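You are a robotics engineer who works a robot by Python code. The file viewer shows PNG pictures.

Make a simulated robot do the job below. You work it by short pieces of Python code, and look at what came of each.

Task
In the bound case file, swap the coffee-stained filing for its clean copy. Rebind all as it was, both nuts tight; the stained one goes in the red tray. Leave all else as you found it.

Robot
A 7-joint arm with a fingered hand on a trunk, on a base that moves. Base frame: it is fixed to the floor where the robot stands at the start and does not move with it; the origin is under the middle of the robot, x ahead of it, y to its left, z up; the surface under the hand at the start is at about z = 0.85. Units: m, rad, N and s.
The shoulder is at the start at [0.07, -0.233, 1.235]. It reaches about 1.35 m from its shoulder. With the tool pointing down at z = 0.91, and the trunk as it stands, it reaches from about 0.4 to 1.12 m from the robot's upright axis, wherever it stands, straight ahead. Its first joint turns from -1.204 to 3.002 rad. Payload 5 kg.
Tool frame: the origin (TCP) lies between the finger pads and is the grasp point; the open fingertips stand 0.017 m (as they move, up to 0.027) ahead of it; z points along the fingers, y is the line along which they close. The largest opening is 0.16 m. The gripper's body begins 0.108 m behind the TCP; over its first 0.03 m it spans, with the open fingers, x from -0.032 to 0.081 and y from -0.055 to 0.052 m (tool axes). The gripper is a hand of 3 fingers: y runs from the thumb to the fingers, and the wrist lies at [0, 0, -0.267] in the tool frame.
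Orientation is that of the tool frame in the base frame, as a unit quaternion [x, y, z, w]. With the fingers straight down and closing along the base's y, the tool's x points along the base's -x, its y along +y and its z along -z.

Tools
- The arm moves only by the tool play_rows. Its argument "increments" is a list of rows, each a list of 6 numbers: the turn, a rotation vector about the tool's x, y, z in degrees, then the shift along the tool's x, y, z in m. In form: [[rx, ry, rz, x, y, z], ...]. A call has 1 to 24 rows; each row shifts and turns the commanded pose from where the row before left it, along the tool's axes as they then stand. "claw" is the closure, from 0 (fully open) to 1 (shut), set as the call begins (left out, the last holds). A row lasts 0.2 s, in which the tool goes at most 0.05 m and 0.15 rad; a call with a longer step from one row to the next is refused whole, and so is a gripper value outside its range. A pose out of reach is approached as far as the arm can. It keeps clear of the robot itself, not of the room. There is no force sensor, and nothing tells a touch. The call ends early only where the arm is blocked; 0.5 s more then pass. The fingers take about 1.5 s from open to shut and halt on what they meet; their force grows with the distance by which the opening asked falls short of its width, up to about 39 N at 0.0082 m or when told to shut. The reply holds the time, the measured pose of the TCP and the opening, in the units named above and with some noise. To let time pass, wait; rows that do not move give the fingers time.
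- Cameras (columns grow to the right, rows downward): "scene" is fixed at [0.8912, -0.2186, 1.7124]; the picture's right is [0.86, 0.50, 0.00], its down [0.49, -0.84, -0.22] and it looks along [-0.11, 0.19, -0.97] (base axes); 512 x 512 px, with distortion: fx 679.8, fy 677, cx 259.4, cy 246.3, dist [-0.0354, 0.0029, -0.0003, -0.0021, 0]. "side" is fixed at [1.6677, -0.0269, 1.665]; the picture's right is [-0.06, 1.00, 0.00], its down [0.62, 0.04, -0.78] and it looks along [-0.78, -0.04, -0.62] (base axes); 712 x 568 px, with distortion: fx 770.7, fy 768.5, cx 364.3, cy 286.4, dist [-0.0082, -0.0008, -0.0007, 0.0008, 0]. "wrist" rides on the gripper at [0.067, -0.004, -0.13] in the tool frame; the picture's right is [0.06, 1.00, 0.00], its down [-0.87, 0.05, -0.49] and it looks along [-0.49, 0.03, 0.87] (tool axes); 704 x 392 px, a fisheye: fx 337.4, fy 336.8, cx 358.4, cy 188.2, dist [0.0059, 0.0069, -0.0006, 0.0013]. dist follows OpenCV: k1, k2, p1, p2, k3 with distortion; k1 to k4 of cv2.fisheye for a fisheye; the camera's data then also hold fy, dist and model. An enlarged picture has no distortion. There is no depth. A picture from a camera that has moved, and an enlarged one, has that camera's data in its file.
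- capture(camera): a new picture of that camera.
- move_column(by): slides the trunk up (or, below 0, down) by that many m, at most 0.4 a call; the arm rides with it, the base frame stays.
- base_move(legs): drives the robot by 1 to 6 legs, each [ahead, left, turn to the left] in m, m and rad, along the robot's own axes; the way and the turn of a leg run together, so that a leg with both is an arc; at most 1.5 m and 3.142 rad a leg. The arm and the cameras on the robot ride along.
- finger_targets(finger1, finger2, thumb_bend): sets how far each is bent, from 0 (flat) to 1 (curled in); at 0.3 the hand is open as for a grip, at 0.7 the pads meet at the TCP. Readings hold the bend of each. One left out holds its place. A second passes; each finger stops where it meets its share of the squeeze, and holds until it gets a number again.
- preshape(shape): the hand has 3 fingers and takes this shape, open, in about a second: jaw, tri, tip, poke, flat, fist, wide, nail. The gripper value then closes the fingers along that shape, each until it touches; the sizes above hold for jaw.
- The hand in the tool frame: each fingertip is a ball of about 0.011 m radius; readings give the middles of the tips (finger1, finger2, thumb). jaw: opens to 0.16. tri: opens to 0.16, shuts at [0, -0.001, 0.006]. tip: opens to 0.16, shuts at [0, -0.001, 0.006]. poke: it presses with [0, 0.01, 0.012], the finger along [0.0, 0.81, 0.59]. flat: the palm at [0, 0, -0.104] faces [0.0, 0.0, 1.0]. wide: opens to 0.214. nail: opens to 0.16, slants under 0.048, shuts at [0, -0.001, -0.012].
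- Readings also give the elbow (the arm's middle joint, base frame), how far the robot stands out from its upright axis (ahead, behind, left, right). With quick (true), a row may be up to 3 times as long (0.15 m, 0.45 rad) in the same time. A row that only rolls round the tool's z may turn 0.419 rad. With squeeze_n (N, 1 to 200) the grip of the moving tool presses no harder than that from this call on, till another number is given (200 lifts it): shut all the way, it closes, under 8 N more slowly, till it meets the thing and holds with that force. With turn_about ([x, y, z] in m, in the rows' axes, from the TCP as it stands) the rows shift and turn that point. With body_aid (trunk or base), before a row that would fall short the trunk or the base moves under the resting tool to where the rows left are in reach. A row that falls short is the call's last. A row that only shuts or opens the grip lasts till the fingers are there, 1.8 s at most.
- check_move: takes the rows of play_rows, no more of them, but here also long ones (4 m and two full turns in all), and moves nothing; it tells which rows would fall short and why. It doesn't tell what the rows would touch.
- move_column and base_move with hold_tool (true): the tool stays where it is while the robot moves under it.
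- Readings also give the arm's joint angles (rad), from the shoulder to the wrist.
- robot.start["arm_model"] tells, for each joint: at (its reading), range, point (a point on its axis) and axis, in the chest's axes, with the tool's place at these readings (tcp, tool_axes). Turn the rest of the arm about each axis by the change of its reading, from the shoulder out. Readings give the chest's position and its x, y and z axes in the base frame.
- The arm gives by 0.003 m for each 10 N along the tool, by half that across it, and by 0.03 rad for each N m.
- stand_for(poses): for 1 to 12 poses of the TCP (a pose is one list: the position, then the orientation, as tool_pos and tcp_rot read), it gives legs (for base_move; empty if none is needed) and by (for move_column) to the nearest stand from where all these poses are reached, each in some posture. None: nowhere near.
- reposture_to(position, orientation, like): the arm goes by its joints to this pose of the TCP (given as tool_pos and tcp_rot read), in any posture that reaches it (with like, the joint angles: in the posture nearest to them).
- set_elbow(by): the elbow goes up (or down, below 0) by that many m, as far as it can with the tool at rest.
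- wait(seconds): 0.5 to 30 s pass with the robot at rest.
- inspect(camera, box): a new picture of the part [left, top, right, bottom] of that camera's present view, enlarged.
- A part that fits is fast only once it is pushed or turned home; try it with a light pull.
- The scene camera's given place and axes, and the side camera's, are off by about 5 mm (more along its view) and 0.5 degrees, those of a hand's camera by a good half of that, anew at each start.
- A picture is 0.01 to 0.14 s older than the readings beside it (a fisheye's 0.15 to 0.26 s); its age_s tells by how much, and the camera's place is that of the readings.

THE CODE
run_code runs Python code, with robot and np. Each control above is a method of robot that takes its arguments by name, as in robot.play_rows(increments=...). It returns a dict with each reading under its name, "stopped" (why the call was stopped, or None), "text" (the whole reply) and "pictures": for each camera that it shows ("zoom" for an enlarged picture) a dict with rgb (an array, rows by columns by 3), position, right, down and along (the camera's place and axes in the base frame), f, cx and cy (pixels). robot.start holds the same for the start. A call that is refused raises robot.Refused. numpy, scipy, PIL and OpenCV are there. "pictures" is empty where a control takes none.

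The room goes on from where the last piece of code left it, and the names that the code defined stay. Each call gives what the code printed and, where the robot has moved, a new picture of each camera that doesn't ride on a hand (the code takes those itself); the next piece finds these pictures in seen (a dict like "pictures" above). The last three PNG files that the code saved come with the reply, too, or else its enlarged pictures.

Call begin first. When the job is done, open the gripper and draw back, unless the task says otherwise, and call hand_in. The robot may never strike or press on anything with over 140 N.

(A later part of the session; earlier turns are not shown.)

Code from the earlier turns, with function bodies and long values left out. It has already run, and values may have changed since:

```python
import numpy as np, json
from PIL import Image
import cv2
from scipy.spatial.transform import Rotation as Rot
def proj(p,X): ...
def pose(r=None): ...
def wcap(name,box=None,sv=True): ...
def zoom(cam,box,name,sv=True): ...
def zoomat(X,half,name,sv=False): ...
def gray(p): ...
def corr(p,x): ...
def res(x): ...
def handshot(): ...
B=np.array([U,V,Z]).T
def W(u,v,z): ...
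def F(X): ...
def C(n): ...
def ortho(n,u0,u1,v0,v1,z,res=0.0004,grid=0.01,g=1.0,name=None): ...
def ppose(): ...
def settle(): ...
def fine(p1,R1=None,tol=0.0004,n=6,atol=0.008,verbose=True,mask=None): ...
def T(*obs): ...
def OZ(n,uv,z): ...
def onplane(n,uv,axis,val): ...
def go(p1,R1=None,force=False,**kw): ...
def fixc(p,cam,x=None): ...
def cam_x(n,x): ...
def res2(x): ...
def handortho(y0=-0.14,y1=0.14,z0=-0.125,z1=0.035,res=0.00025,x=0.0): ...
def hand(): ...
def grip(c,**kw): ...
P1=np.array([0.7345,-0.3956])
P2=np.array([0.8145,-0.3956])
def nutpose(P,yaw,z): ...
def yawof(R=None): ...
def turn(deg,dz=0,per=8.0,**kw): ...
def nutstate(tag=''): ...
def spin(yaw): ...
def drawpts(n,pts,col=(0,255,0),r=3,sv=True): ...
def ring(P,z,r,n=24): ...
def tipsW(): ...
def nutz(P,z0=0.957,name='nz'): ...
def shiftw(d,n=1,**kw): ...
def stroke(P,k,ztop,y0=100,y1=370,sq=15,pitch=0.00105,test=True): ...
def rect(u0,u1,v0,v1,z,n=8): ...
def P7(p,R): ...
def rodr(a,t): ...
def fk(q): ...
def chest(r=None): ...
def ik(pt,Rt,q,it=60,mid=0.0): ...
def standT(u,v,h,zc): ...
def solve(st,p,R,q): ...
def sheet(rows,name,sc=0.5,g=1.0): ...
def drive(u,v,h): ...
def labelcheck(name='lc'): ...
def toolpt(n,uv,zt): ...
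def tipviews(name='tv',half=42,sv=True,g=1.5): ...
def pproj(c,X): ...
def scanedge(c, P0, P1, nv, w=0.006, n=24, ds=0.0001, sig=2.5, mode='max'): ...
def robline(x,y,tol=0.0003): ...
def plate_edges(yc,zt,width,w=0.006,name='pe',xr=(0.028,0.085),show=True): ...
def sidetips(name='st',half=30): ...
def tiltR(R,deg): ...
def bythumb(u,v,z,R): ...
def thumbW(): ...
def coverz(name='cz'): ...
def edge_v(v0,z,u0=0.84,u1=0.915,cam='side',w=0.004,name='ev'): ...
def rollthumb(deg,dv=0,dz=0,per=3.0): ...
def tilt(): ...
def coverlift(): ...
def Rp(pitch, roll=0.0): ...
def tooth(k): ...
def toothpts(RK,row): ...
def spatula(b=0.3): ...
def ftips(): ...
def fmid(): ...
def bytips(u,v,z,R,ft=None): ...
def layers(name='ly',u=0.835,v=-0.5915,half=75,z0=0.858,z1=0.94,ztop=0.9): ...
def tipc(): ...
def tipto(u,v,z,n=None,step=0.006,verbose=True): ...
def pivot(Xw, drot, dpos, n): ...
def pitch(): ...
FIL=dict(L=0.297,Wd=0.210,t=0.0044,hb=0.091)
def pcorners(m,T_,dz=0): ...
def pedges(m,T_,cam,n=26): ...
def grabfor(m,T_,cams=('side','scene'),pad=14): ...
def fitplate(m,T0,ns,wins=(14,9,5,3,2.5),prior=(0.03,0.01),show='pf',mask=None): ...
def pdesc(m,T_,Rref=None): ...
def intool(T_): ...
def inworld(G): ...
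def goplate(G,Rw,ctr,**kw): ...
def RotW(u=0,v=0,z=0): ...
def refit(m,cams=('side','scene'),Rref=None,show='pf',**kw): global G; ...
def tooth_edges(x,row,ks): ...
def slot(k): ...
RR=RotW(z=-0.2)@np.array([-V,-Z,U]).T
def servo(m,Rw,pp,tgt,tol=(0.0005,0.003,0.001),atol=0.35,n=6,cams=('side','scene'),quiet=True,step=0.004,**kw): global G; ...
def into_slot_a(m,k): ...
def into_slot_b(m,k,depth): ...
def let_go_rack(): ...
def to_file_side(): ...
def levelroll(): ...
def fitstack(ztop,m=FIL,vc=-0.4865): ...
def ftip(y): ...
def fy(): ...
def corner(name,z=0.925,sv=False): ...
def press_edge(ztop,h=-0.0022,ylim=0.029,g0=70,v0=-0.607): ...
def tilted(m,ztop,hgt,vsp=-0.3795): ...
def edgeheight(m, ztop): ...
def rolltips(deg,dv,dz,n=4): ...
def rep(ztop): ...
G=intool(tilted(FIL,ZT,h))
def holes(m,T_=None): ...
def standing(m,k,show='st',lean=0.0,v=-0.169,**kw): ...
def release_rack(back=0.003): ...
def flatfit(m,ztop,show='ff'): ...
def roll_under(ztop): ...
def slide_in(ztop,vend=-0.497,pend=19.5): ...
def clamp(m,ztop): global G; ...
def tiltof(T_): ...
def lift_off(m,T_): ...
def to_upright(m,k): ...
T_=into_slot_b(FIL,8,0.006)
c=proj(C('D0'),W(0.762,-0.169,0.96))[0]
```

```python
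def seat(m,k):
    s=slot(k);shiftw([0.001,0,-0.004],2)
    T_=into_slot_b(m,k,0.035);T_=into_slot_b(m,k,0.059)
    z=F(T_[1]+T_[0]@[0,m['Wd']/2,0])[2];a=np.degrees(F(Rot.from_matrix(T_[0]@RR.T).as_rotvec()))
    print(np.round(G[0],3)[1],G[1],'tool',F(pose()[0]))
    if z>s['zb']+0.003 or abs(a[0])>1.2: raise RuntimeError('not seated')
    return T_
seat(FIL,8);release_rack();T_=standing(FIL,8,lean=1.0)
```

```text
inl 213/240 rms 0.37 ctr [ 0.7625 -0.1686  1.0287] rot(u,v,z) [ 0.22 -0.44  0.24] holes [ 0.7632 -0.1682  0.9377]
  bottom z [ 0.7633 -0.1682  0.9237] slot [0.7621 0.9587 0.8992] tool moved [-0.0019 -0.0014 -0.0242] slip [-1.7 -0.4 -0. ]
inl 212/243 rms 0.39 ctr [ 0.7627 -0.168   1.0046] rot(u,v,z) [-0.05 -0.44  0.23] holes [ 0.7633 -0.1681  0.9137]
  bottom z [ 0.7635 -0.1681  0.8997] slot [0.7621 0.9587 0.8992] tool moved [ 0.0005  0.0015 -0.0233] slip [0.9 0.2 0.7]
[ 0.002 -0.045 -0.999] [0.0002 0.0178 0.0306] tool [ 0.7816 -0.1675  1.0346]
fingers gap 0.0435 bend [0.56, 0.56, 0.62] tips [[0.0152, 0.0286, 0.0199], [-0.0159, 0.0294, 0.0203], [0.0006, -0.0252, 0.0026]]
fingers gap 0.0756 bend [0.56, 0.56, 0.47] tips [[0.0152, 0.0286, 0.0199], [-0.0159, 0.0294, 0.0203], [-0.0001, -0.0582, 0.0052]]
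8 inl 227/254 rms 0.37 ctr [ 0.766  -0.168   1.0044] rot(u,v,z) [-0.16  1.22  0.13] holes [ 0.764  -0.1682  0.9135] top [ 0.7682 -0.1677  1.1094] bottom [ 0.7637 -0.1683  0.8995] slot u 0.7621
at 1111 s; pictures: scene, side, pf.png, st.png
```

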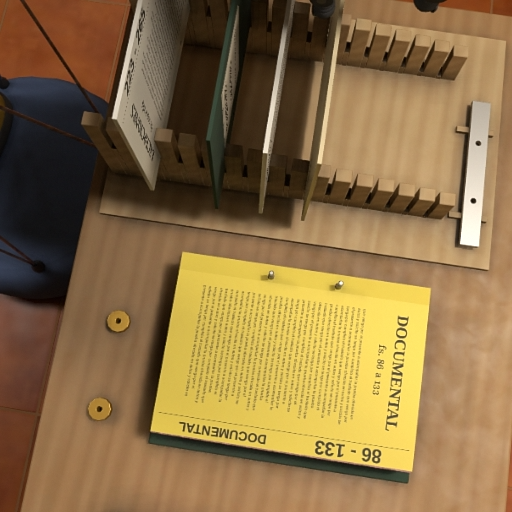

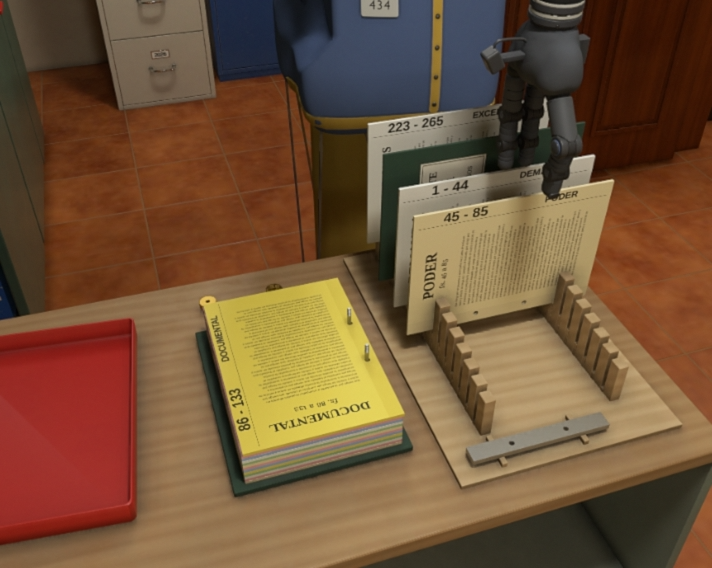

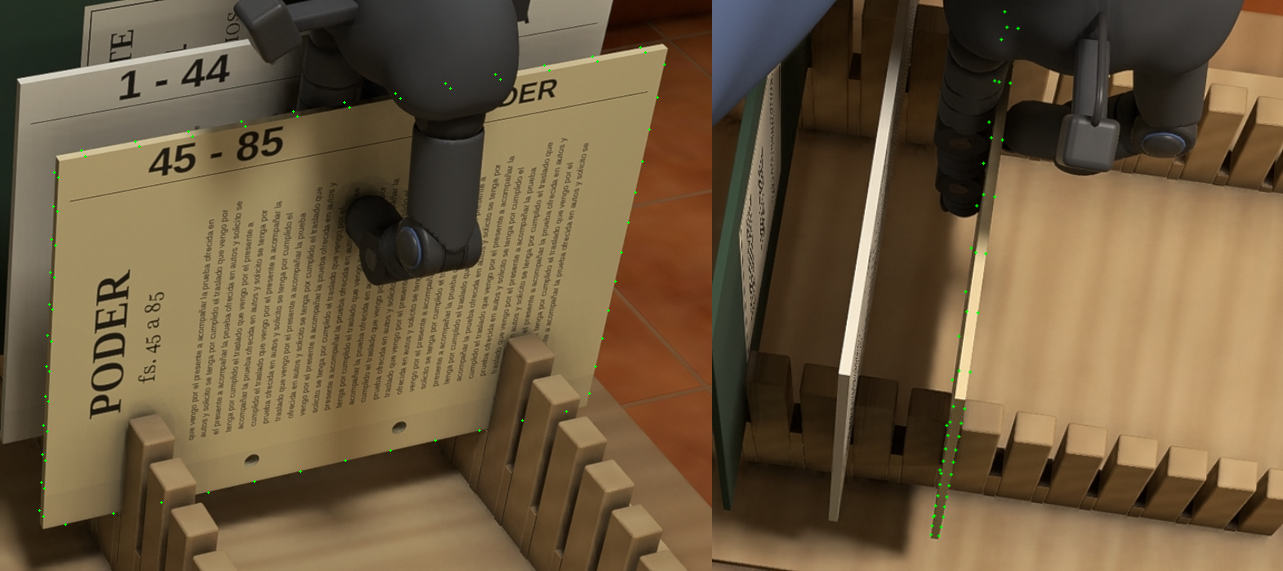

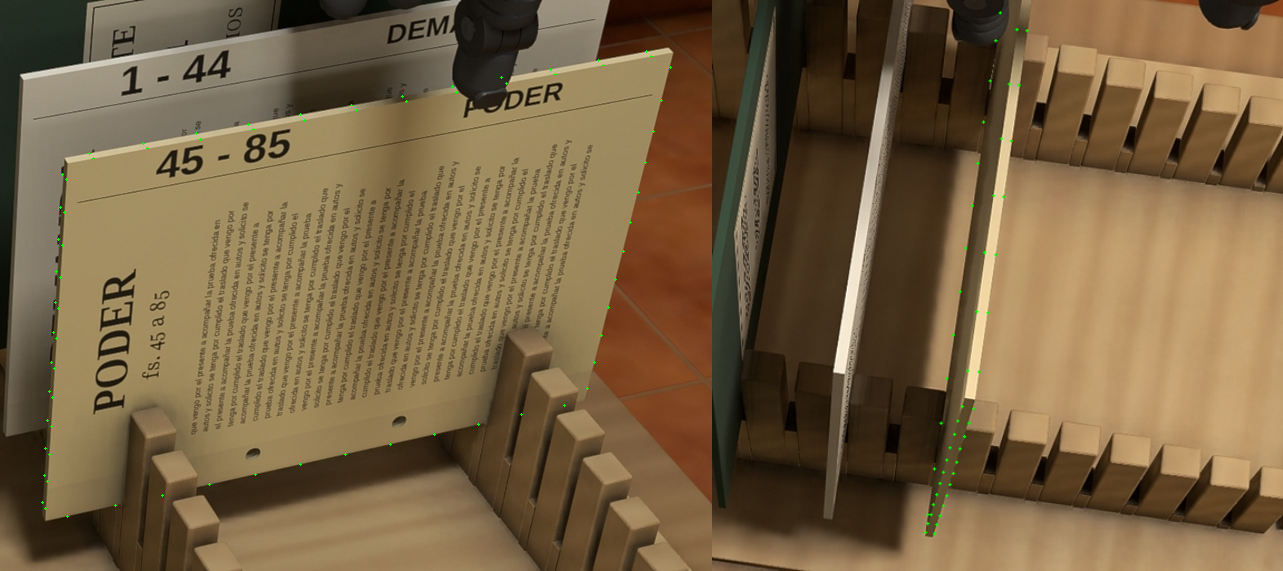

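```python
def catch(ztop):
    press_edge(ztop);corner('c0',z=ztop)
    shiftw([0,0,0.004],3);corner('c1',z=ztop);rep(ztop)
    shiftw([0,0,0.004],3);corner('c2',z=ztop);h=rep(ztop)
    sheet([['c0','c1','c2']],'cs',0.7);return h
to_file_side();spatula(0.45)
ZT=0.9193
flatfit(FIL,ZT,show=None)
catch(ZT)
```

```text
fingers gap 0.0685 bend [0.61, 0.63, 0.46] tips [[0.0152, 0.0191, 0.0178], [-0.0151, 0.015, 0.0181], [-0.0002, -0.0621, 0.0051]]
inl 244/256 rms 0.31 ctr [ 0.7733 -0.4855  0.9197] rot(u,v,z) [-0.06 -0.05  0.06] holes [ 0.7733 -0.3945  0.9196]
t 1132.4 at [ 0.7742 -0.5994  0.9396] err [0.3 1.7 0.2] deg [-0.02  0.02 -0.12] n 5 q [1.983, 0.983, -2.171, 1.752, -1.082, 0.463, -2.525] gap 0.0681
[0.0181 0.015 ] [ 0.7743 -0.6087  0.9169]
   [0.0181 0.015 ] [[-0.6074, 0.9171], [-0.6046, 0.9183]]
   [0.0181 0.015 ] [[-0.6039, 0.9141], [-0.6012, 0.9153]]
   [0.0181 0.0168] [[-0.602, 0.9173], [-0.6009, 0.918]]
   [0.0181 0.0173] [[-0.6005, 0.9173], [-0.6, 0.9179]]
   [0.019 0.017] [[-0.5999, 0.9163], [-0.5986, 0.9183]]
   [0.0203 0.0187] [[-0.5988, 0.9173], [-0.5978, 0.9191]]
   [0.0198 0.0192] [[-0.5966, 0.9162], [-0.5968, 0.9187]]
   [0.0198 0.0208] [[-0.5956, 0.9185], [-0.5966, 0.9185]]
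   [0.0227 0.0202] [[-0.5989, 0.9167], [-0.5967, 0.918]]
   [0.0226 0.022 ] [[-0.5977, 0.9181], [-0.5975, 0.9194]]
   [0.0245 0.0233] [[-0.5993, 0.9174], [-0.5978, 0.9167]]
  pitch 70.8 fy [0.0228 0.0204] tip [ 0.7752 -0.5928  0.9186] edge raised -0.6, its underside above tip centre -4.3
  pitch 70.24 fy [0.0228 0.0204] tip [ 0.7745 -0.5913  0.9195] edge raised -0.6, its underside above tip centre -5.2
at 1162 s; pictures: scene, side, cs.png
```

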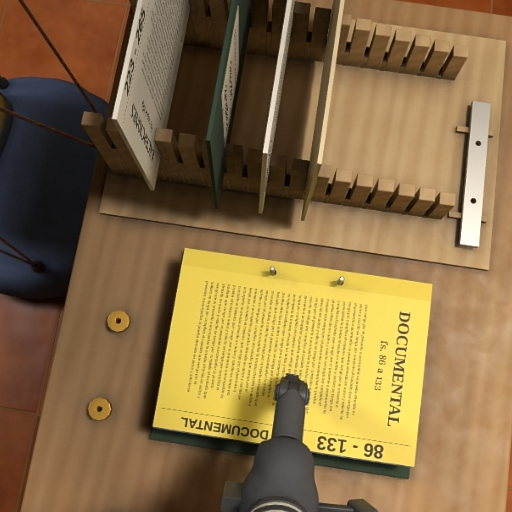

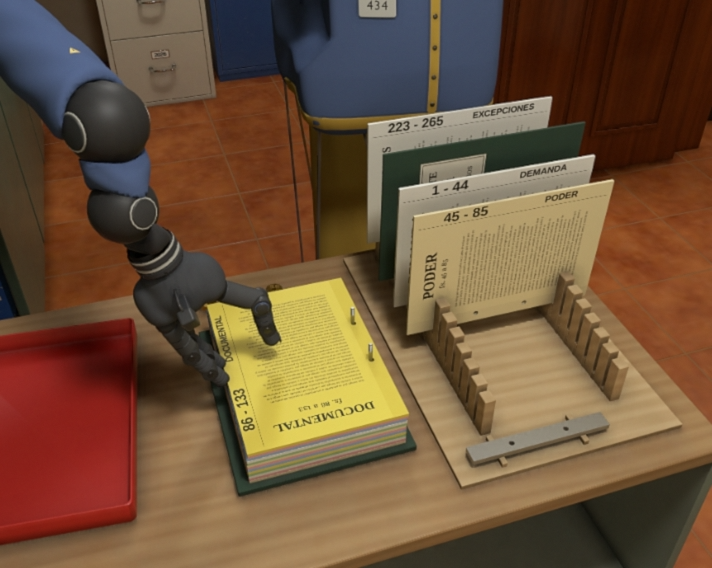

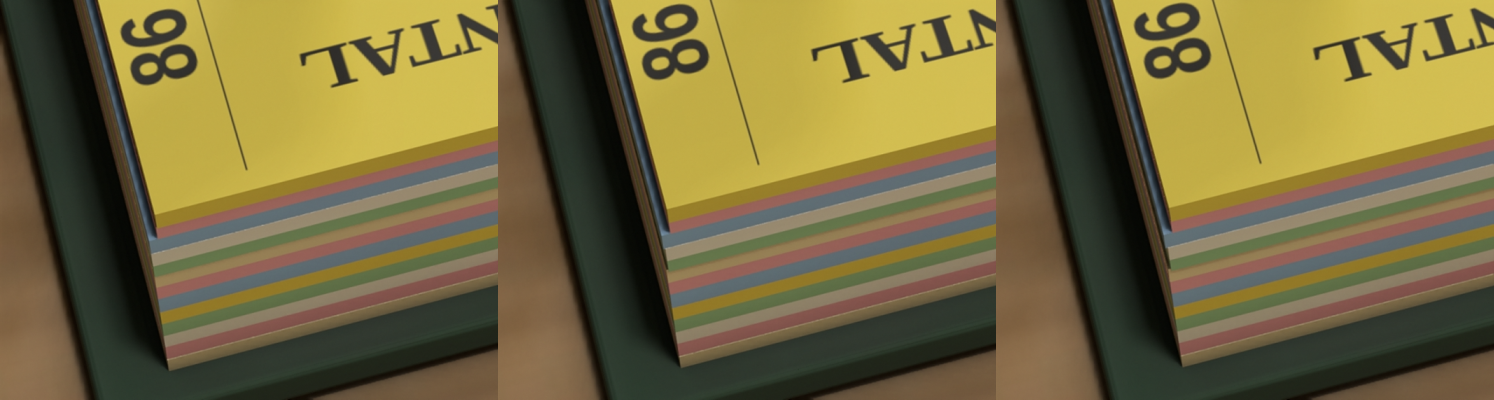

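```python
shiftw([0,-0.018,-0.002],6);hand();print(tipc());shiftw([0,-0.01,0.05],4)
T0=(B,W(0.7745,-0.4805,ZT));T_,info=fitplate(FIL,T0,grabfor(FIL,T0),show='ff');print(info,pdesc(FIL,T_))
zoom('scene',[240,230,380,330],'z1',True)
zoom('side',[330,280,440,470],'z2',True)
```

```text
fingers gap 0.0679 bend [0.61, 0.62, 0.46] tips [[0.0149, 0.0186, 0.0187], [-0.0145, 0.016, 0.0188], [-0.0002, -0.0621, 0.0051]]
[ 0.7749 -0.6029  0.9185]
inl 255/256 rms 0.31 ctr [ 0.7751 -0.4804  0.9198] rot(u,v,z) [-0.03 -0.06  0.07] holes [ 0.775  -0.3894  0.9197]
at 1166 s; pictures: scene, side, ff.png, z1.png, z2.png
```

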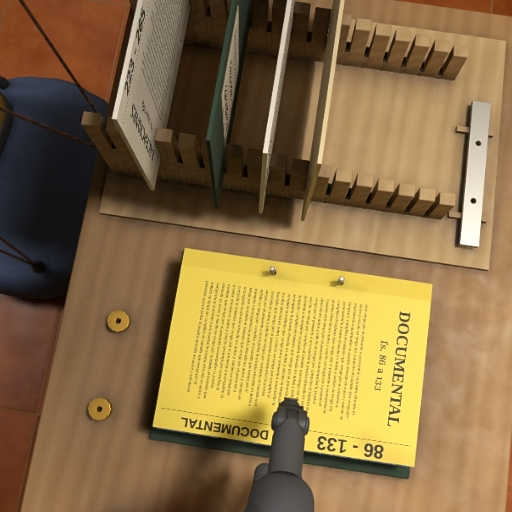

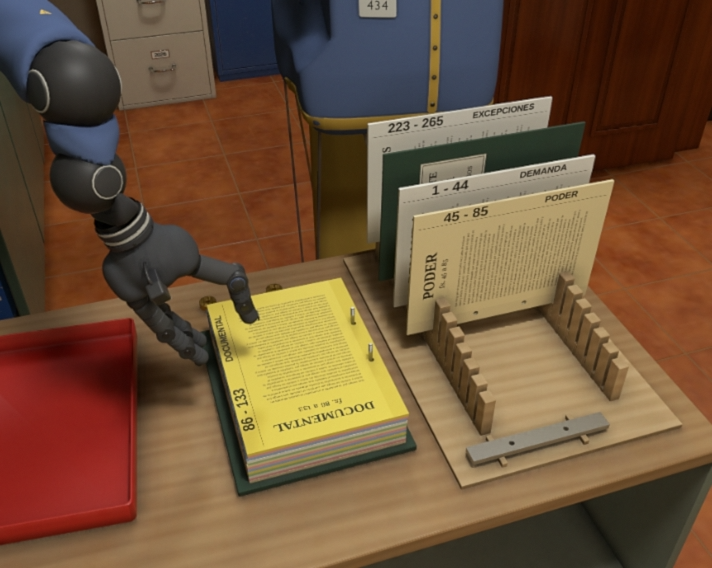

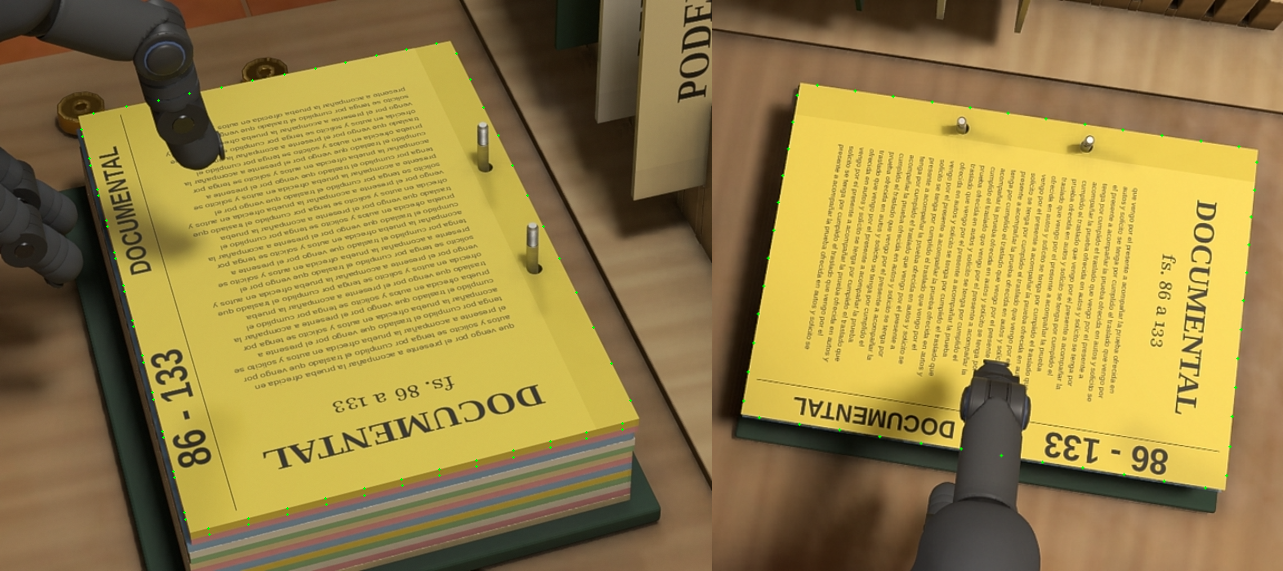

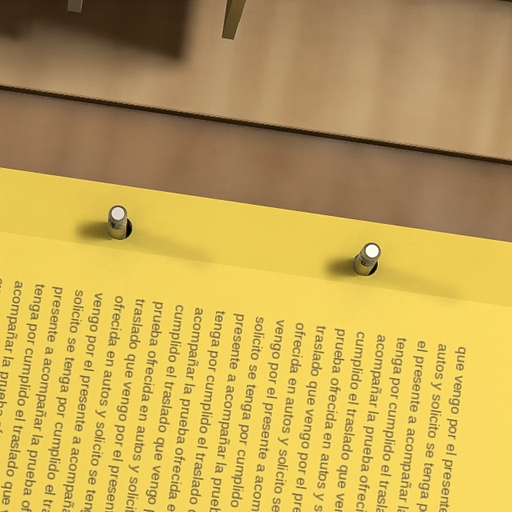

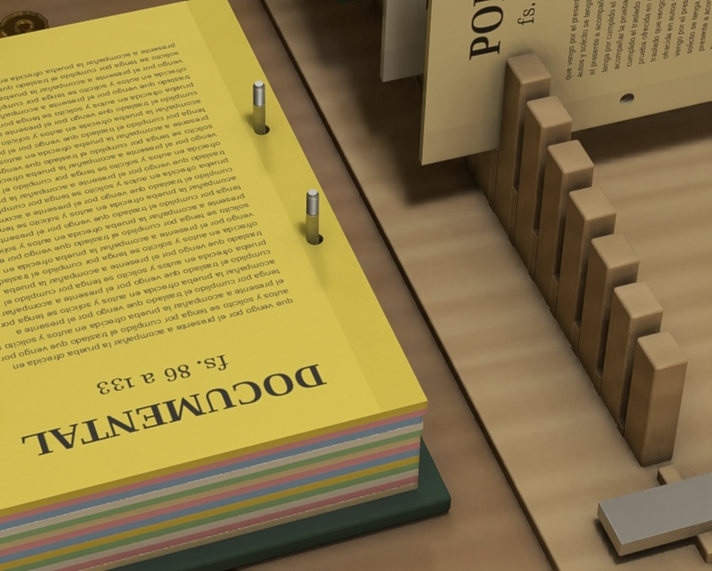

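```python
def posts(name='po',sv=False):
    global P1,P2,UC,VP,FYAW
    out=[]
    for P in (P1,P2):
        c=proj(C('S0'),W(P[0],P[1],0.950))[0];zoom('scene',[c[0]-20,c[1]-20,c[0]+20,c[1]+20],name,False);cm=C(name)
        a=np.asarray(cm['rgb']).astype(float);g=a.min(2)
        r=0.002*cm['f']/0.775;yy,xx=np.mgrid[-40:41,-40:41];rr=np.hypot(xx,yy)
        k=(rr<r*0.9)/np.sum(rr<r*0.9)-((rr>r*1.1)&(rr<r*1.45))/np.sum((rr>r*1.1)&(rr<r*1.45))
        s=cv2.filter2D(g,-1,k);s[:60]=0;s[-60:]=0;s[:,:60]=0;s[:,-60:]=0;y,x=np.unravel_index(s.argmax(),s.shape)
        X=onplane(name,(x,y),2,0.950);out.append(X);drawpts(name,[W(*X)],r=2,sv=sv)
    print('posts',np.round(out,4).tolist(),'dist',np.linalg.norm(out[1]-out[0]))
    return out
P1o,P2o=np.array(P1),np.array(P2);print(P1o,P2o)
o=posts(sv=True)
# check the same detector against the old place
print(np.round(np.array(o)[:,:2]-np.array([P1o[:2],P2o[:2]]),4))
```

```text
[ 0.7345 -0.3956] [ 0.8145 -0.3956]
posts [[0.7345, -0.3908, 0.95], [0.8143, -0.3907, 0.95]] dist 0.07979054572846095
[[ 0.      0.0048]
 [-0.0002  0.0049]]
at 1166 s; pictures: po.png
```

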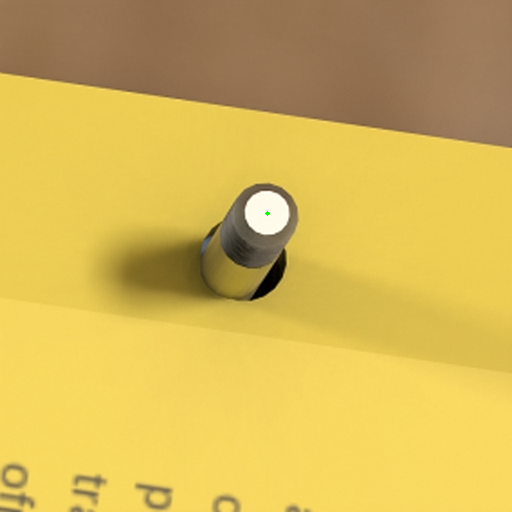

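```python
def setposts(verbose=True):
    global P1,P2,UC,VP,DV
    o=posts();P1=o[0][:2].copy();P2=o[1][:2].copy();UC=(P1[0]+P2[0])/2;VP=(P1[1]+P2[1])/2;DV=VP+0.3956
setposts()
def tilted(m,ztop,hgt,vsp=None):
    vsp=-0.3795+DV if vsp is None else vsp
    th=np.arcsin(np.clip(hgt/m['Wd'],-0.5,0.5));R=RotW(u=-np.degrees(th))@B;piv=W(UC,vsp,ztop-m['t'])
    return R,piv-R@np.array([0,m['Wd']/2,-m['t']])
def flatfit(m,ztop,show='ff'):
    T0=(B,W(UC,VP-m['hb'],ztop));T_,info=fitplate(m,T0,grabfor(m,T0),show=show,wins=(8,5,3,2.5));print(info,pdesc(m,T_));return T_
def press_edge(ztop,h=-0.0026,dlim=0.0045,g0=70):
    v0=-0.605+DV;R=Rp(g0);zt=ztop+h;f=fmid()
    go(bytips(UC,v0-0.006,zt+0.02,R,f),R,verbose=False)
    go(bytips(UC,v0-0.004,zt-0.002,R,fmid()),R,step=0.008,verbose=False)
    for i in range(3):
        c=tipc()
        if abs(c[2]-zt)<0.0006:break
        shiftw([0.7*(UC-c[0]),0.001,0.8*(zt-c[2])],1)
    y0=fy().mean();print(fy(),tipc())
    for i in range(12):
        c=tipc();d=fy().mean()-y0;touch=d>0.0012 or c[1]>-0.6015+DV+0.003
        shiftw([0,0.002,0.0005 if touch else np.clip(0.6*(zt-c[2]),-0.001,0.001)],2);print('  ',touch,fy(),np.round(ftips()[:2,1:],4).tolist())
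        if fy().mean()-y0>=dlim:break
def catch(ztop,**kw):
    press_edge(ztop,**kw);corner('c0',z=ztop);h=rep(ztop)
    shiftw([0,0.0003,0.004],3);corner('c1',z=ztop);h=rep(ztop)
    shiftw([0,0.0003,0.004],3);corner('c2',z=ztop);h=rep(ztop)
    sheet([['c0','c1','c2']],'cs',0.7);return h
spatula(0.45)
catch(ZT);o=posts()
```

```text
posts [[0.7345, -0.3908, 0.95], [0.8143, -0.3907, 0.95]] dist 0.07979054572846095
fingers gap 0.0617 bend [0.63, 0.63, 0.46] tips [[0.0147, 0.0133, 0.0186], [-0.0147, 0.0135, 0.0179], [-0.0004, -0.0615, 0.005]]
[0.0133 0.0135] [ 0.7742 -0.6047  0.9162]
   False [0.0133 0.0135] [[-0.6022, 0.9154], [-0.6028, 0.9159]]
   False [0.0133 0.0135] [[-0.6021, 0.9154], [-0.6027, 0.916]]
   False [0.0133 0.0135] [[-0.6003, 0.917], [-0.601, 0.9175]]
   False [0.0133 0.0135] [[-0.5963, 0.9173], [-0.5969, 0.9178]]
   False [0.0133 0.0135] [[-0.5948, 0.9157], [-0.5954, 0.9163]]
   False [0.0138 0.0135] [[-0.5939, 0.9166], [-0.5938, 0.9169]]
   False [0.0138 0.0146] [[-0.5943, 0.9162], [-0.5953, 0.9161]]
   False [0.0165 0.0164] [[-0.594, 0.916], [-0.5941, 0.9162]]
   True [0.0165 0.0164] [[-0.5933, 0.9167], [-0.5935, 0.9169]]
   True [0.0165 0.0167] [[-0.5922, 0.9192], [-0.5925, 0.9191]]
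   True [0.017  0.0167] [[-0.591, 0.9187], [-0.5907, 0.9185]]
   True [0.0157 0.0158] [[-0.5858, 0.9205], [-0.586, 0.9203]]
  pitch 70.38 fy [0.0157 0.0158] tip [ 0.7742 -0.5859  0.9204] edge raised -1.8, its underside above tip centre -7.3
  pitch 70.26 fy [0.0124 0.015 ] tip [ 0.7735 -0.5831  0.9259] edge raised -1.8, its underside above tip centre -12.8
  pitch 70.02 fy [0.0124 0.015 ] tip [ 0.7734 -0.5812  0.9258] edge raised -1.4, its underside above tip centre -12.3
posts [[0.7346, -0.3865, 0.95], [0.8144, -0.3863, 0.95]] dist 0.07979324464574034
at 1193 s; pictures: scene, side, cs.png
```

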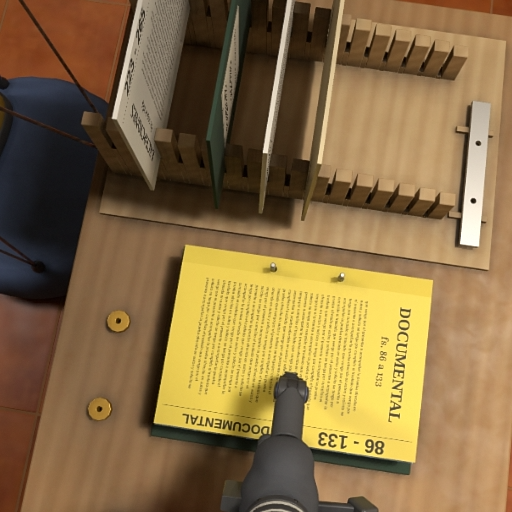

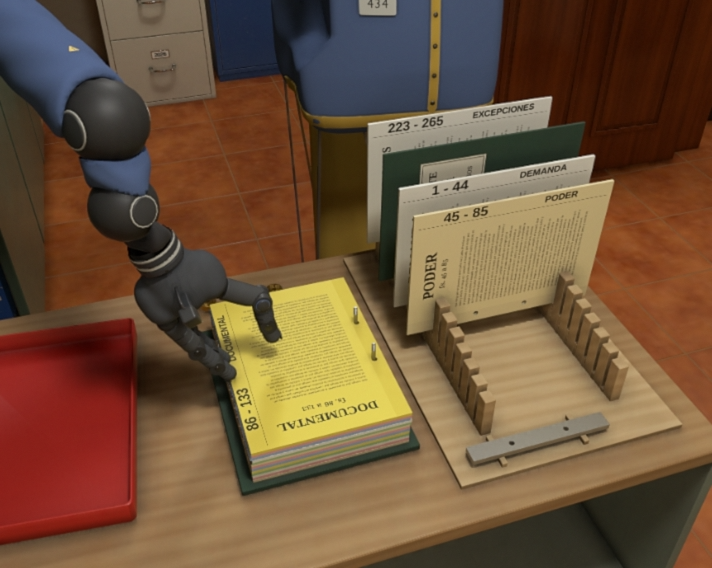

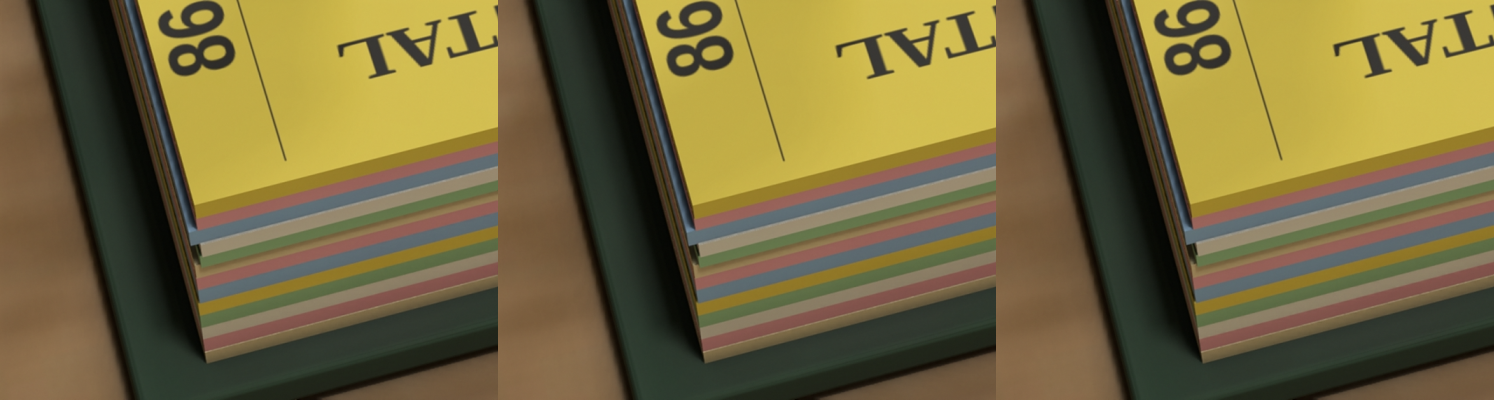

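```python
def showtips(name,cam='side',half=22,sv=True,extra=None):
    t=ftips()[:2];X=W(*t.mean(0))
    if cam=='wrist': zoomat(X,60,name,False)
    else:
        c=proj(C('D0' if cam=='side' else 'S0'),X)[0];zoom(cam,[c[0]-half*1.25,c[1]-half,c[0]+half*1.25,c[1]+half],name,False)
    cm=C(name);a=((np.asarray(cm['rgb'])/255.)**0.55*255).astype(np.uint8).copy()
    for x in t:
        Xw=W(*x);q=pproj(cm,Xw[None])[0];r=0.011*cm['f']/((Xw-cm['position'])@cm['along'])
        cv2.circle(a,(int(q[0]),int(q[1])),int(r),(0,255,0),1);cv2.circle(a,(int(q[0]),int(q[1])),2,(0,255,0),-1)
    if extra is not None:
        for q in pproj(cm,np.array(extra)):cv2.circle(a,(int(q[0]),int(q[1])),2,(255,0,0),-1)
    if sv:Image.fromarray(a).save(name+'.png')
    return a
settle();setposts();print(ftips(),pitch())
ed=[W(u,VP-0.1947,ZT) for u in np.linspace(0.72,0.83,12)]
showtips('t1',extra=ed);showtips('t2','wrist',extra=ed)
```

```text
posts [[0.7346, -0.3865, 0.95], [0.8144, -0.3863, 0.95]] dist 0.07979324464574034
[[ 0.7884 -0.58    0.9266]
 [ 0.7582 -0.5823  0.925 ]
 [ 0.7725 -0.5149  0.9637]] 70.01
at 1193 s; pictures: scene, side, t1.png, t2.png
```

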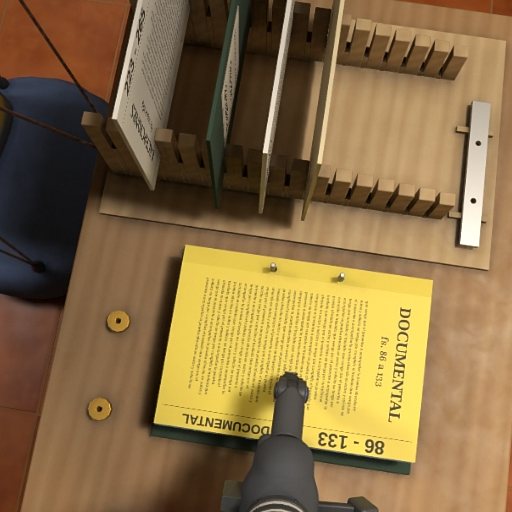

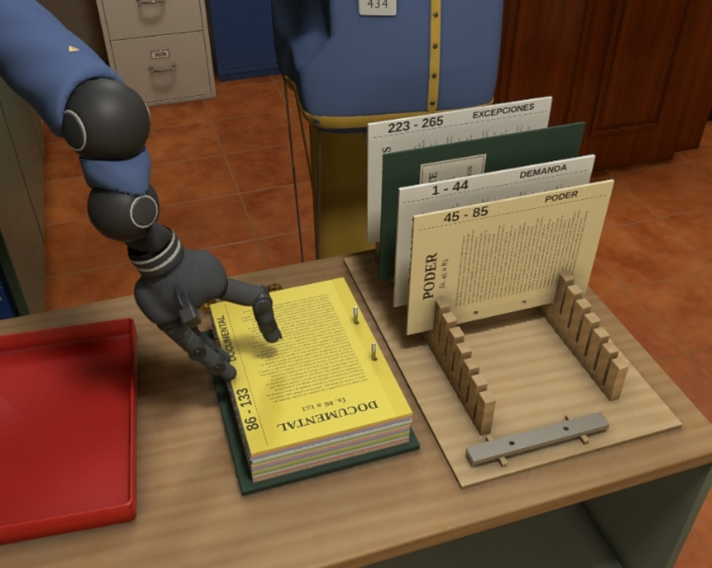

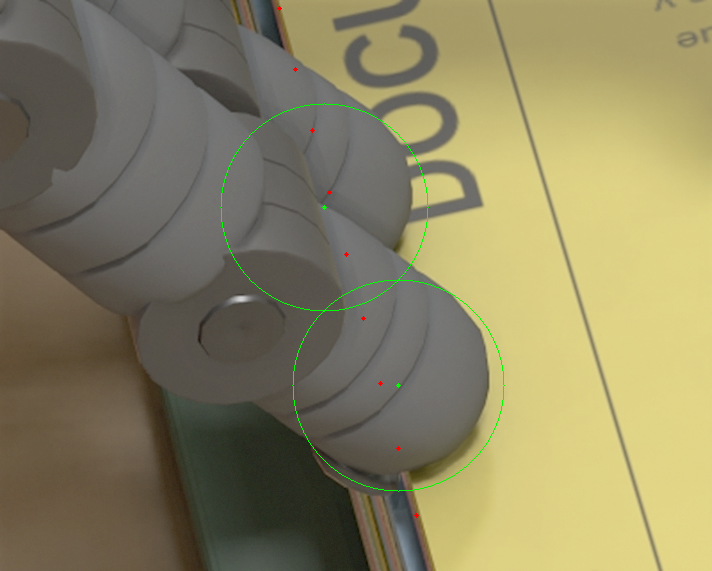

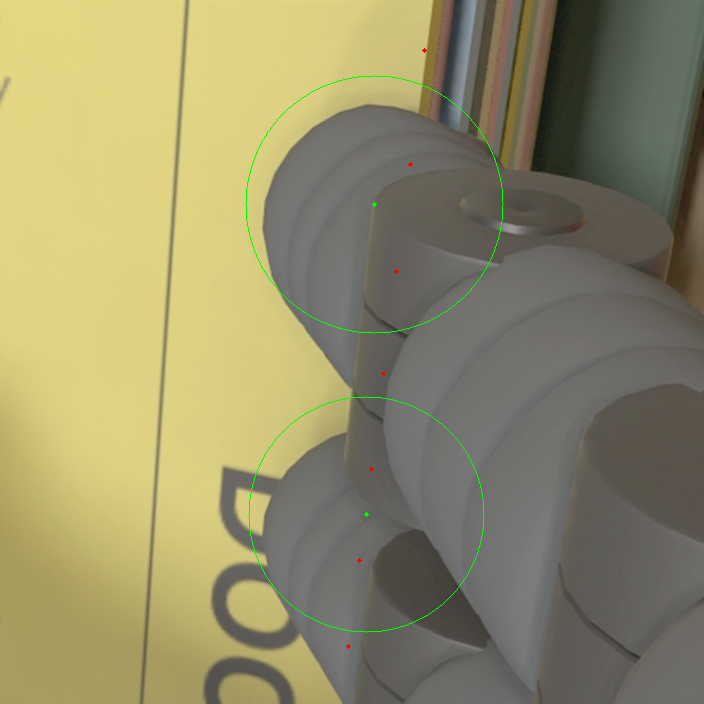

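```python
def press_edge(ztop,h=-0.0046,push=0.007,g0=70):
    vc=VP-0.1947-0.0088;R=Rp(g0);zt=ztop+h;f=fmid()
    go(bytips(UC,vc-0.014,zt+0.025,R,f),R,verbose=False)
    go(bytips(UC,vc-0.011,zt-0.003,R,fmid()),R,step=0.008,verbose=False)
    for i in range(3):
        c=tipc();shiftw([0.7*(UC-c[0]),0.002,(0.8 if i else 0.9)*(zt-c[2])],1)
    cs=[]
    for i in range(3):settle();cs.append(tipc())
    c=np.mean(cs,0);print(fy(),c,'h',round(c[2]-ztop,4))
    d=vc-c[1];shiftw([0,d,0.5*(zt-c[2])],3);print('  contact',fy(),np.round(ftips()[:2,1:],4).tolist())
    shiftw([0,push,0.0005],5);print('  pushed',fy(),np.round(ftips()[:2,1:],4).tolist())
shiftw([0,-0.004,0.006],3);shiftw([0,-0.02,0.015],4)
spatula(0.45)
catch(ZT);o=posts()
ed=[W(u,VP-0.1947,ZT) for u in np.linspace(0.72,0.83,12)]
showtips('t1',extra=ed);
```

```text
fingers gap 0.0681 bend [0.61, 0.64, 0.46] tips [[0.0145, 0.019, 0.0192], [-0.0152, 0.0117, 0.0179], [0.0007, -0.0621, 0.0046]]
[0.019  0.0117] [ 0.7745 -0.5944  0.913 ] h -0.0063
  contact [0.019  0.0138] [[-0.5939, 0.9121], [-0.5895, 0.9155]]
  pushed [0.0198 0.0192] [[-0.5891, 0.9127], [-0.5891, 0.915]]
  pitch 70.24 fy [0.0198 0.0192] tip [ 0.7756 -0.5891  0.9138] edge raised -1.0, its underside above tip centre 0.1
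  pitch 70.14 fy [0.021  0.0197] tip [ 0.7741 -0.5895  0.9176] edge raised -0.6, its underside above tip centre -3.3
  pitch 70.08 fy [0.021  0.0197] tip [ 0.7734 -0.5884  0.92  ] edge raised 2.6, its underside above tip centre -2.5
posts [[0.7346, -0.3864, 0.95], [0.8144, -0.3863, 0.95]] dist 0.07979768066963203
at 1215 s; pictures: scene, side, cs.png, t1.png
```

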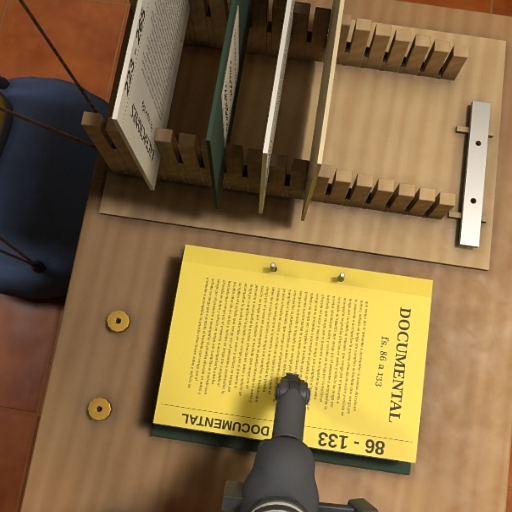

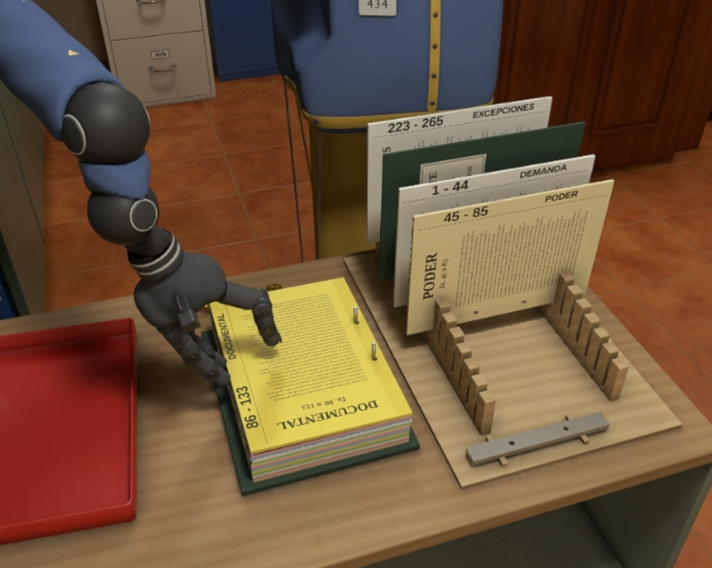

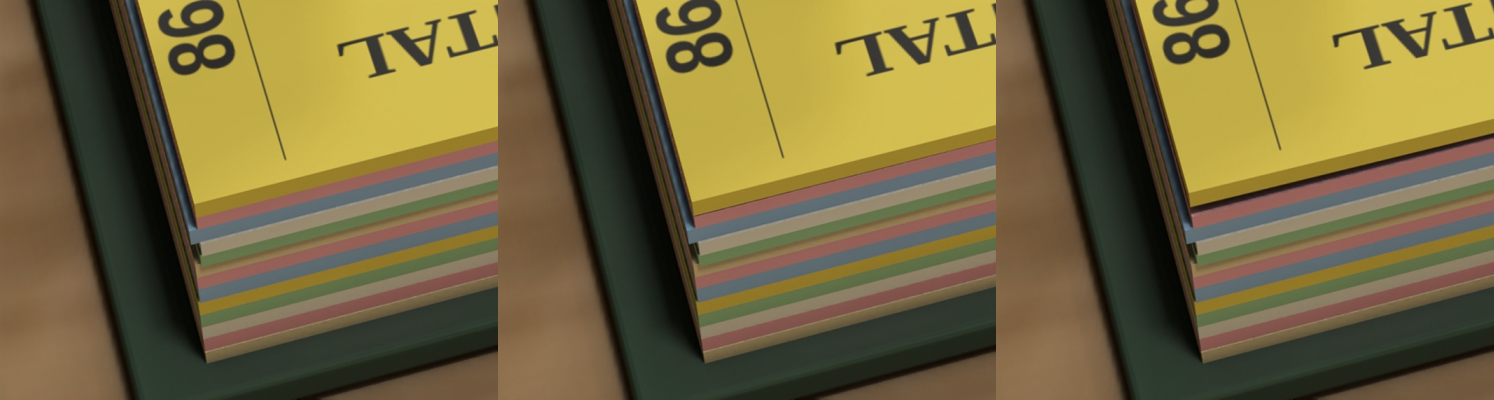

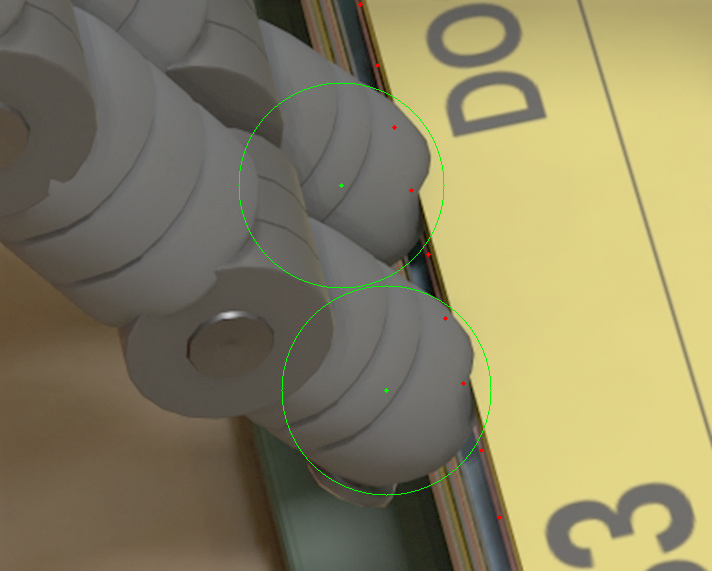

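```python
def roll_under(ztop):
    hp=0
    for dv,dz in [(0.0008,0.002),(0.0008,0.003),(0.0012,0.003)]:
        rolltips(12,dv,dz);h=rep(ztop)
        if h<0.004:print('LOST');return False
    rolltips(11.5,0.002,0.001);h=rep(ztop)
    return h>0.015
ok=roll_under(ZT);print(ok)
corner('c0',z=ZT);wcap('w');sheet([['c0']],'cs',0.7);o=posts()
```

```text
pitch 58.09 fy [0.021  0.0191] tip [ 0.7744 -0.5876  0.9218] edge raised 6.2, its underside above tip centre -0.7
  pitch 46.34 fy [0.021  0.0199] tip [ 0.775  -0.5889  0.9243] edge raised 11.0, its underside above tip centre 1.6
  pitch 34.49 fy [0.0195 0.0189] tip [ 0.7746 -0.5866  0.9305] edge raised 17.4, its underside above tip centre 1.8
  pitch 22.7 fy [0.019  0.0142] tip [ 0.7757 -0.5826  0.9332] edge raised 29.8, its underside above tip centre 11.5
True
posts [[0.7347, -0.3864, 0.95], [0.8145, -0.3862, 0.95]] dist 0.07978646452274073
at 1222 s; pictures: scene, side, w.png, cs.png
```

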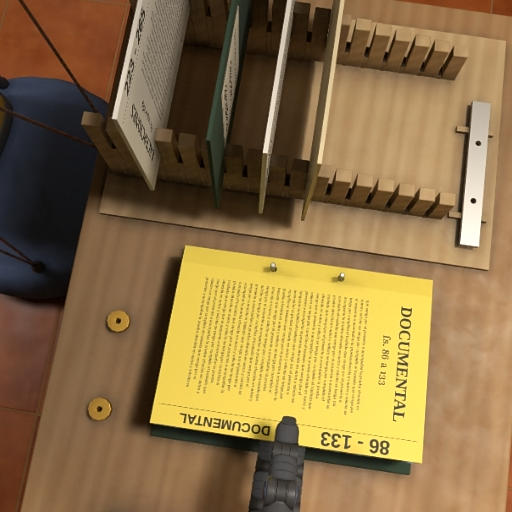

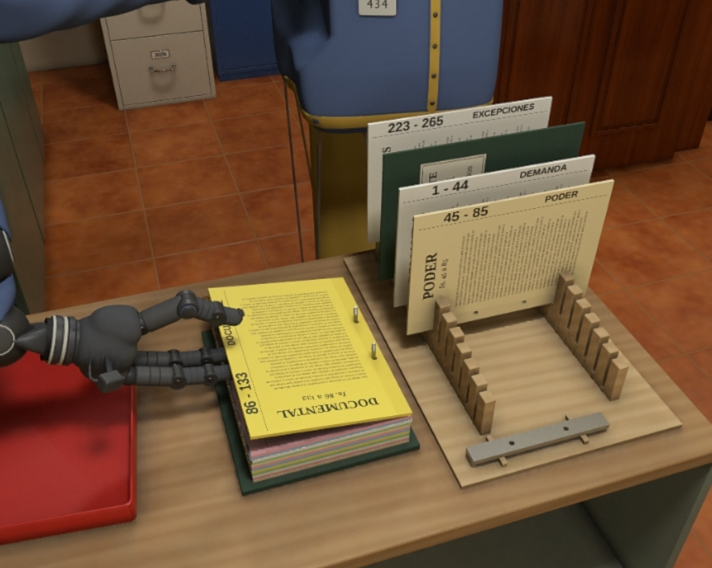

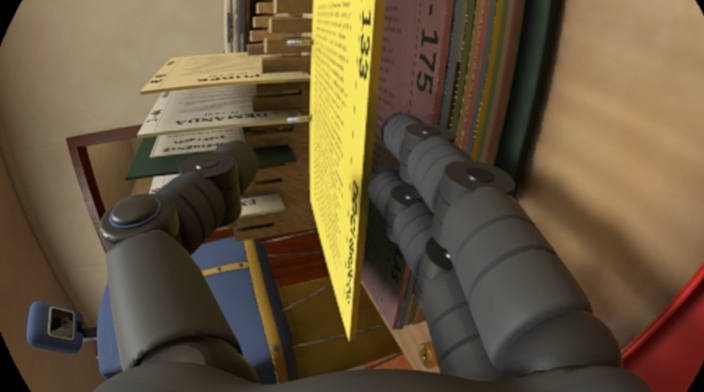

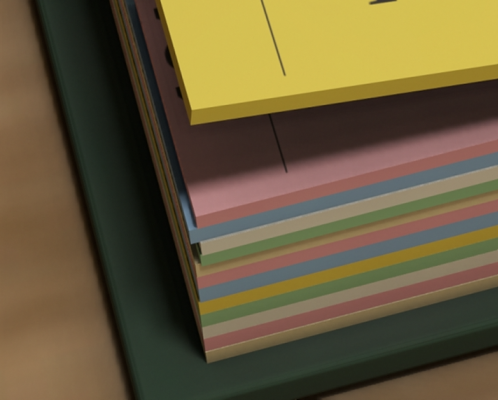

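```python
def slide_in(ztop,vend=-0.497,pend=19.5):
    zn=ztop-0.00445;vend=vend+DV
    c=tipc();tipto(UC,c[1]+0.014,max(c[2]-0.003,zn+0.019),step=0.004,verbose=False);h=rep(ztop)
    if h<0.02:raise RuntimeError('not under')
    c=tipc();dp=pend-pitch();pivot(c,(-dp*0.7,0,0),(UC-c[0],0.025,(zn+0.0185)-c[2]),6);rep(ztop)
    c=tipc();dp=pend-pitch();pivot(c,(-dp,0,0),(UC-c[0],vend-c[1],(zn+0.0165)-c[2]),9);rep(ztop)
slide_in(ZT);T_=clamp(FIL,ZT);T_=lift_off(FIL,T_);o=posts()
```

```text
pitch 22.76 fy [0.019  0.0142] tip [ 0.7732 -0.5692  0.9341] edge raised 33.0, its underside above tip centre 13.8
  pitch 20.08 fy [0.019  0.0142] tip [ 0.7756 -0.545   0.9329] edge raised 36.2, its underside above tip centre 18.2
  pitch 19.61 fy [0.019  0.0142] tip [ 0.7743 -0.4862  0.9323] edge raised 51.0, its underside above tip centre 33.6
fingers gap 0.0289 bend [0.59, 0.59, 0.77] tips [[0.0142, 0.0223, 0.0193], [-0.0153, 0.0233, 0.0189], [0.0001, 0.003, -0.0173]]
inl 252/278 rms 0.35 ctr [ 0.7752 -0.4745  0.9402] rot(u,v,z) [-11.49  -0.06   0.13] holes [ 0.775  -0.3853  0.9221]
18.06 [ 0.006 -0.114 -0.993] [0.0015 0.0082 0.026 ]
inl 260/282 rms 0.37 ctr [ 0.7749 -0.4751  0.9389] rot(u,v,z) [-10.78  -0.02  -0.01] holes [ 0.7749 -0.3857  0.9218]
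     15.9 [0.025 0.025] -0.089 [0.0011 0.0114 0.027 ]
inl 250/277 rms 0.36 ctr [ 0.7744 -0.4753  0.9379] rot(u,v,z) [-10.16  -0.02  -0.22] holes [ 0.7748 -0.3857  0.9219]
     13.32 [0.028  0.0277] -0.055 [0.001  0.0146 0.0285]
inl 252/273 rms 0.33 ctr [ 0.7751 -0.4757  0.9386] rot(u,v,z) [-9.05  0.62  0.07] holes [ 0.775  -0.3859  0.9243]
     11.32 [0.0298 0.0302] -0.04 [0.0019 0.0167 0.0271]
inl 252/274 rms 0.34 ctr [ 0.7743 -0.4762  0.9443] rot(u,v,z) [-7.31  0.91 -0.07] holes [ 0.7743 -0.3859  0.9327]
     9.29 [0.0314 0.0302] -0.035 [0.0025 0.0167 0.0278]
inl 250/274 rms 0.34 ctr [ 0.7739 -0.4763  0.9511] rot(u,v,z) [-7.67  1.29  0.2 ] holes [ 0.7735 -0.3861  0.939 ]
     9.35 [0.0314 0.0299] -0.029 [0.0006 0.0174 0.0282]
inl 252/273 rms 0.36 ctr [ 0.7745 -0.4764  0.9585] rot(u,v,z) [-7.9   0.69  0.2 ] holes [ 0.7741 -0.3863  0.946 ]
     9.31 [0.0326 0.0312] -0.025 [0.002  0.0181 0.0289]
inl 254/273 rms 0.32 ctr [ 0.7746 -0.4783  0.9669] rot(u,v,z) [-7.21  0.66  0.17] holes [ 0.7743 -0.388   0.9555]
     9.05 [0.0306 0.0312] -0.032 [0.001  0.017  0.0283]
inl 256/274 rms 0.33 ctr [ 0.7744 -0.4777  0.976 ] rot(u,v,z) [-7.1   0.69  0.18] holes [ 0.7741 -0.3874  0.9647]
     8.98 [0.0306 0.0312] -0.033 [0.0009 0.0179 0.0285]
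inl 255/273 rms 0.36 ctr [ 0.7749 -0.4772  0.9962] rot(u,v,z) [-7.23  0.65  0.17] holes [ 0.7745 -0.387   0.9848]
fingers gap 0.0355 bend [0.55, 0.55, 0.84] tips [[0.0153, 0.0306, 0.0204], [-0.0155, 0.0312, 0.0197], [0.0006, 0.0077, -0.0223]]
[[ 1.    -0.001  0.009]
 [ 0.009 -0.03  -0.999]
 [ 0.002  1.    -0.03 ]] [0.0006 0.017  0.0287]
posts [[0.7359, -0.38, 0.95], [0.8193, -0.3802, 0.95]] dist 0.08336852979231373
at 1248 s; pictures: scene, side, pf.png
```

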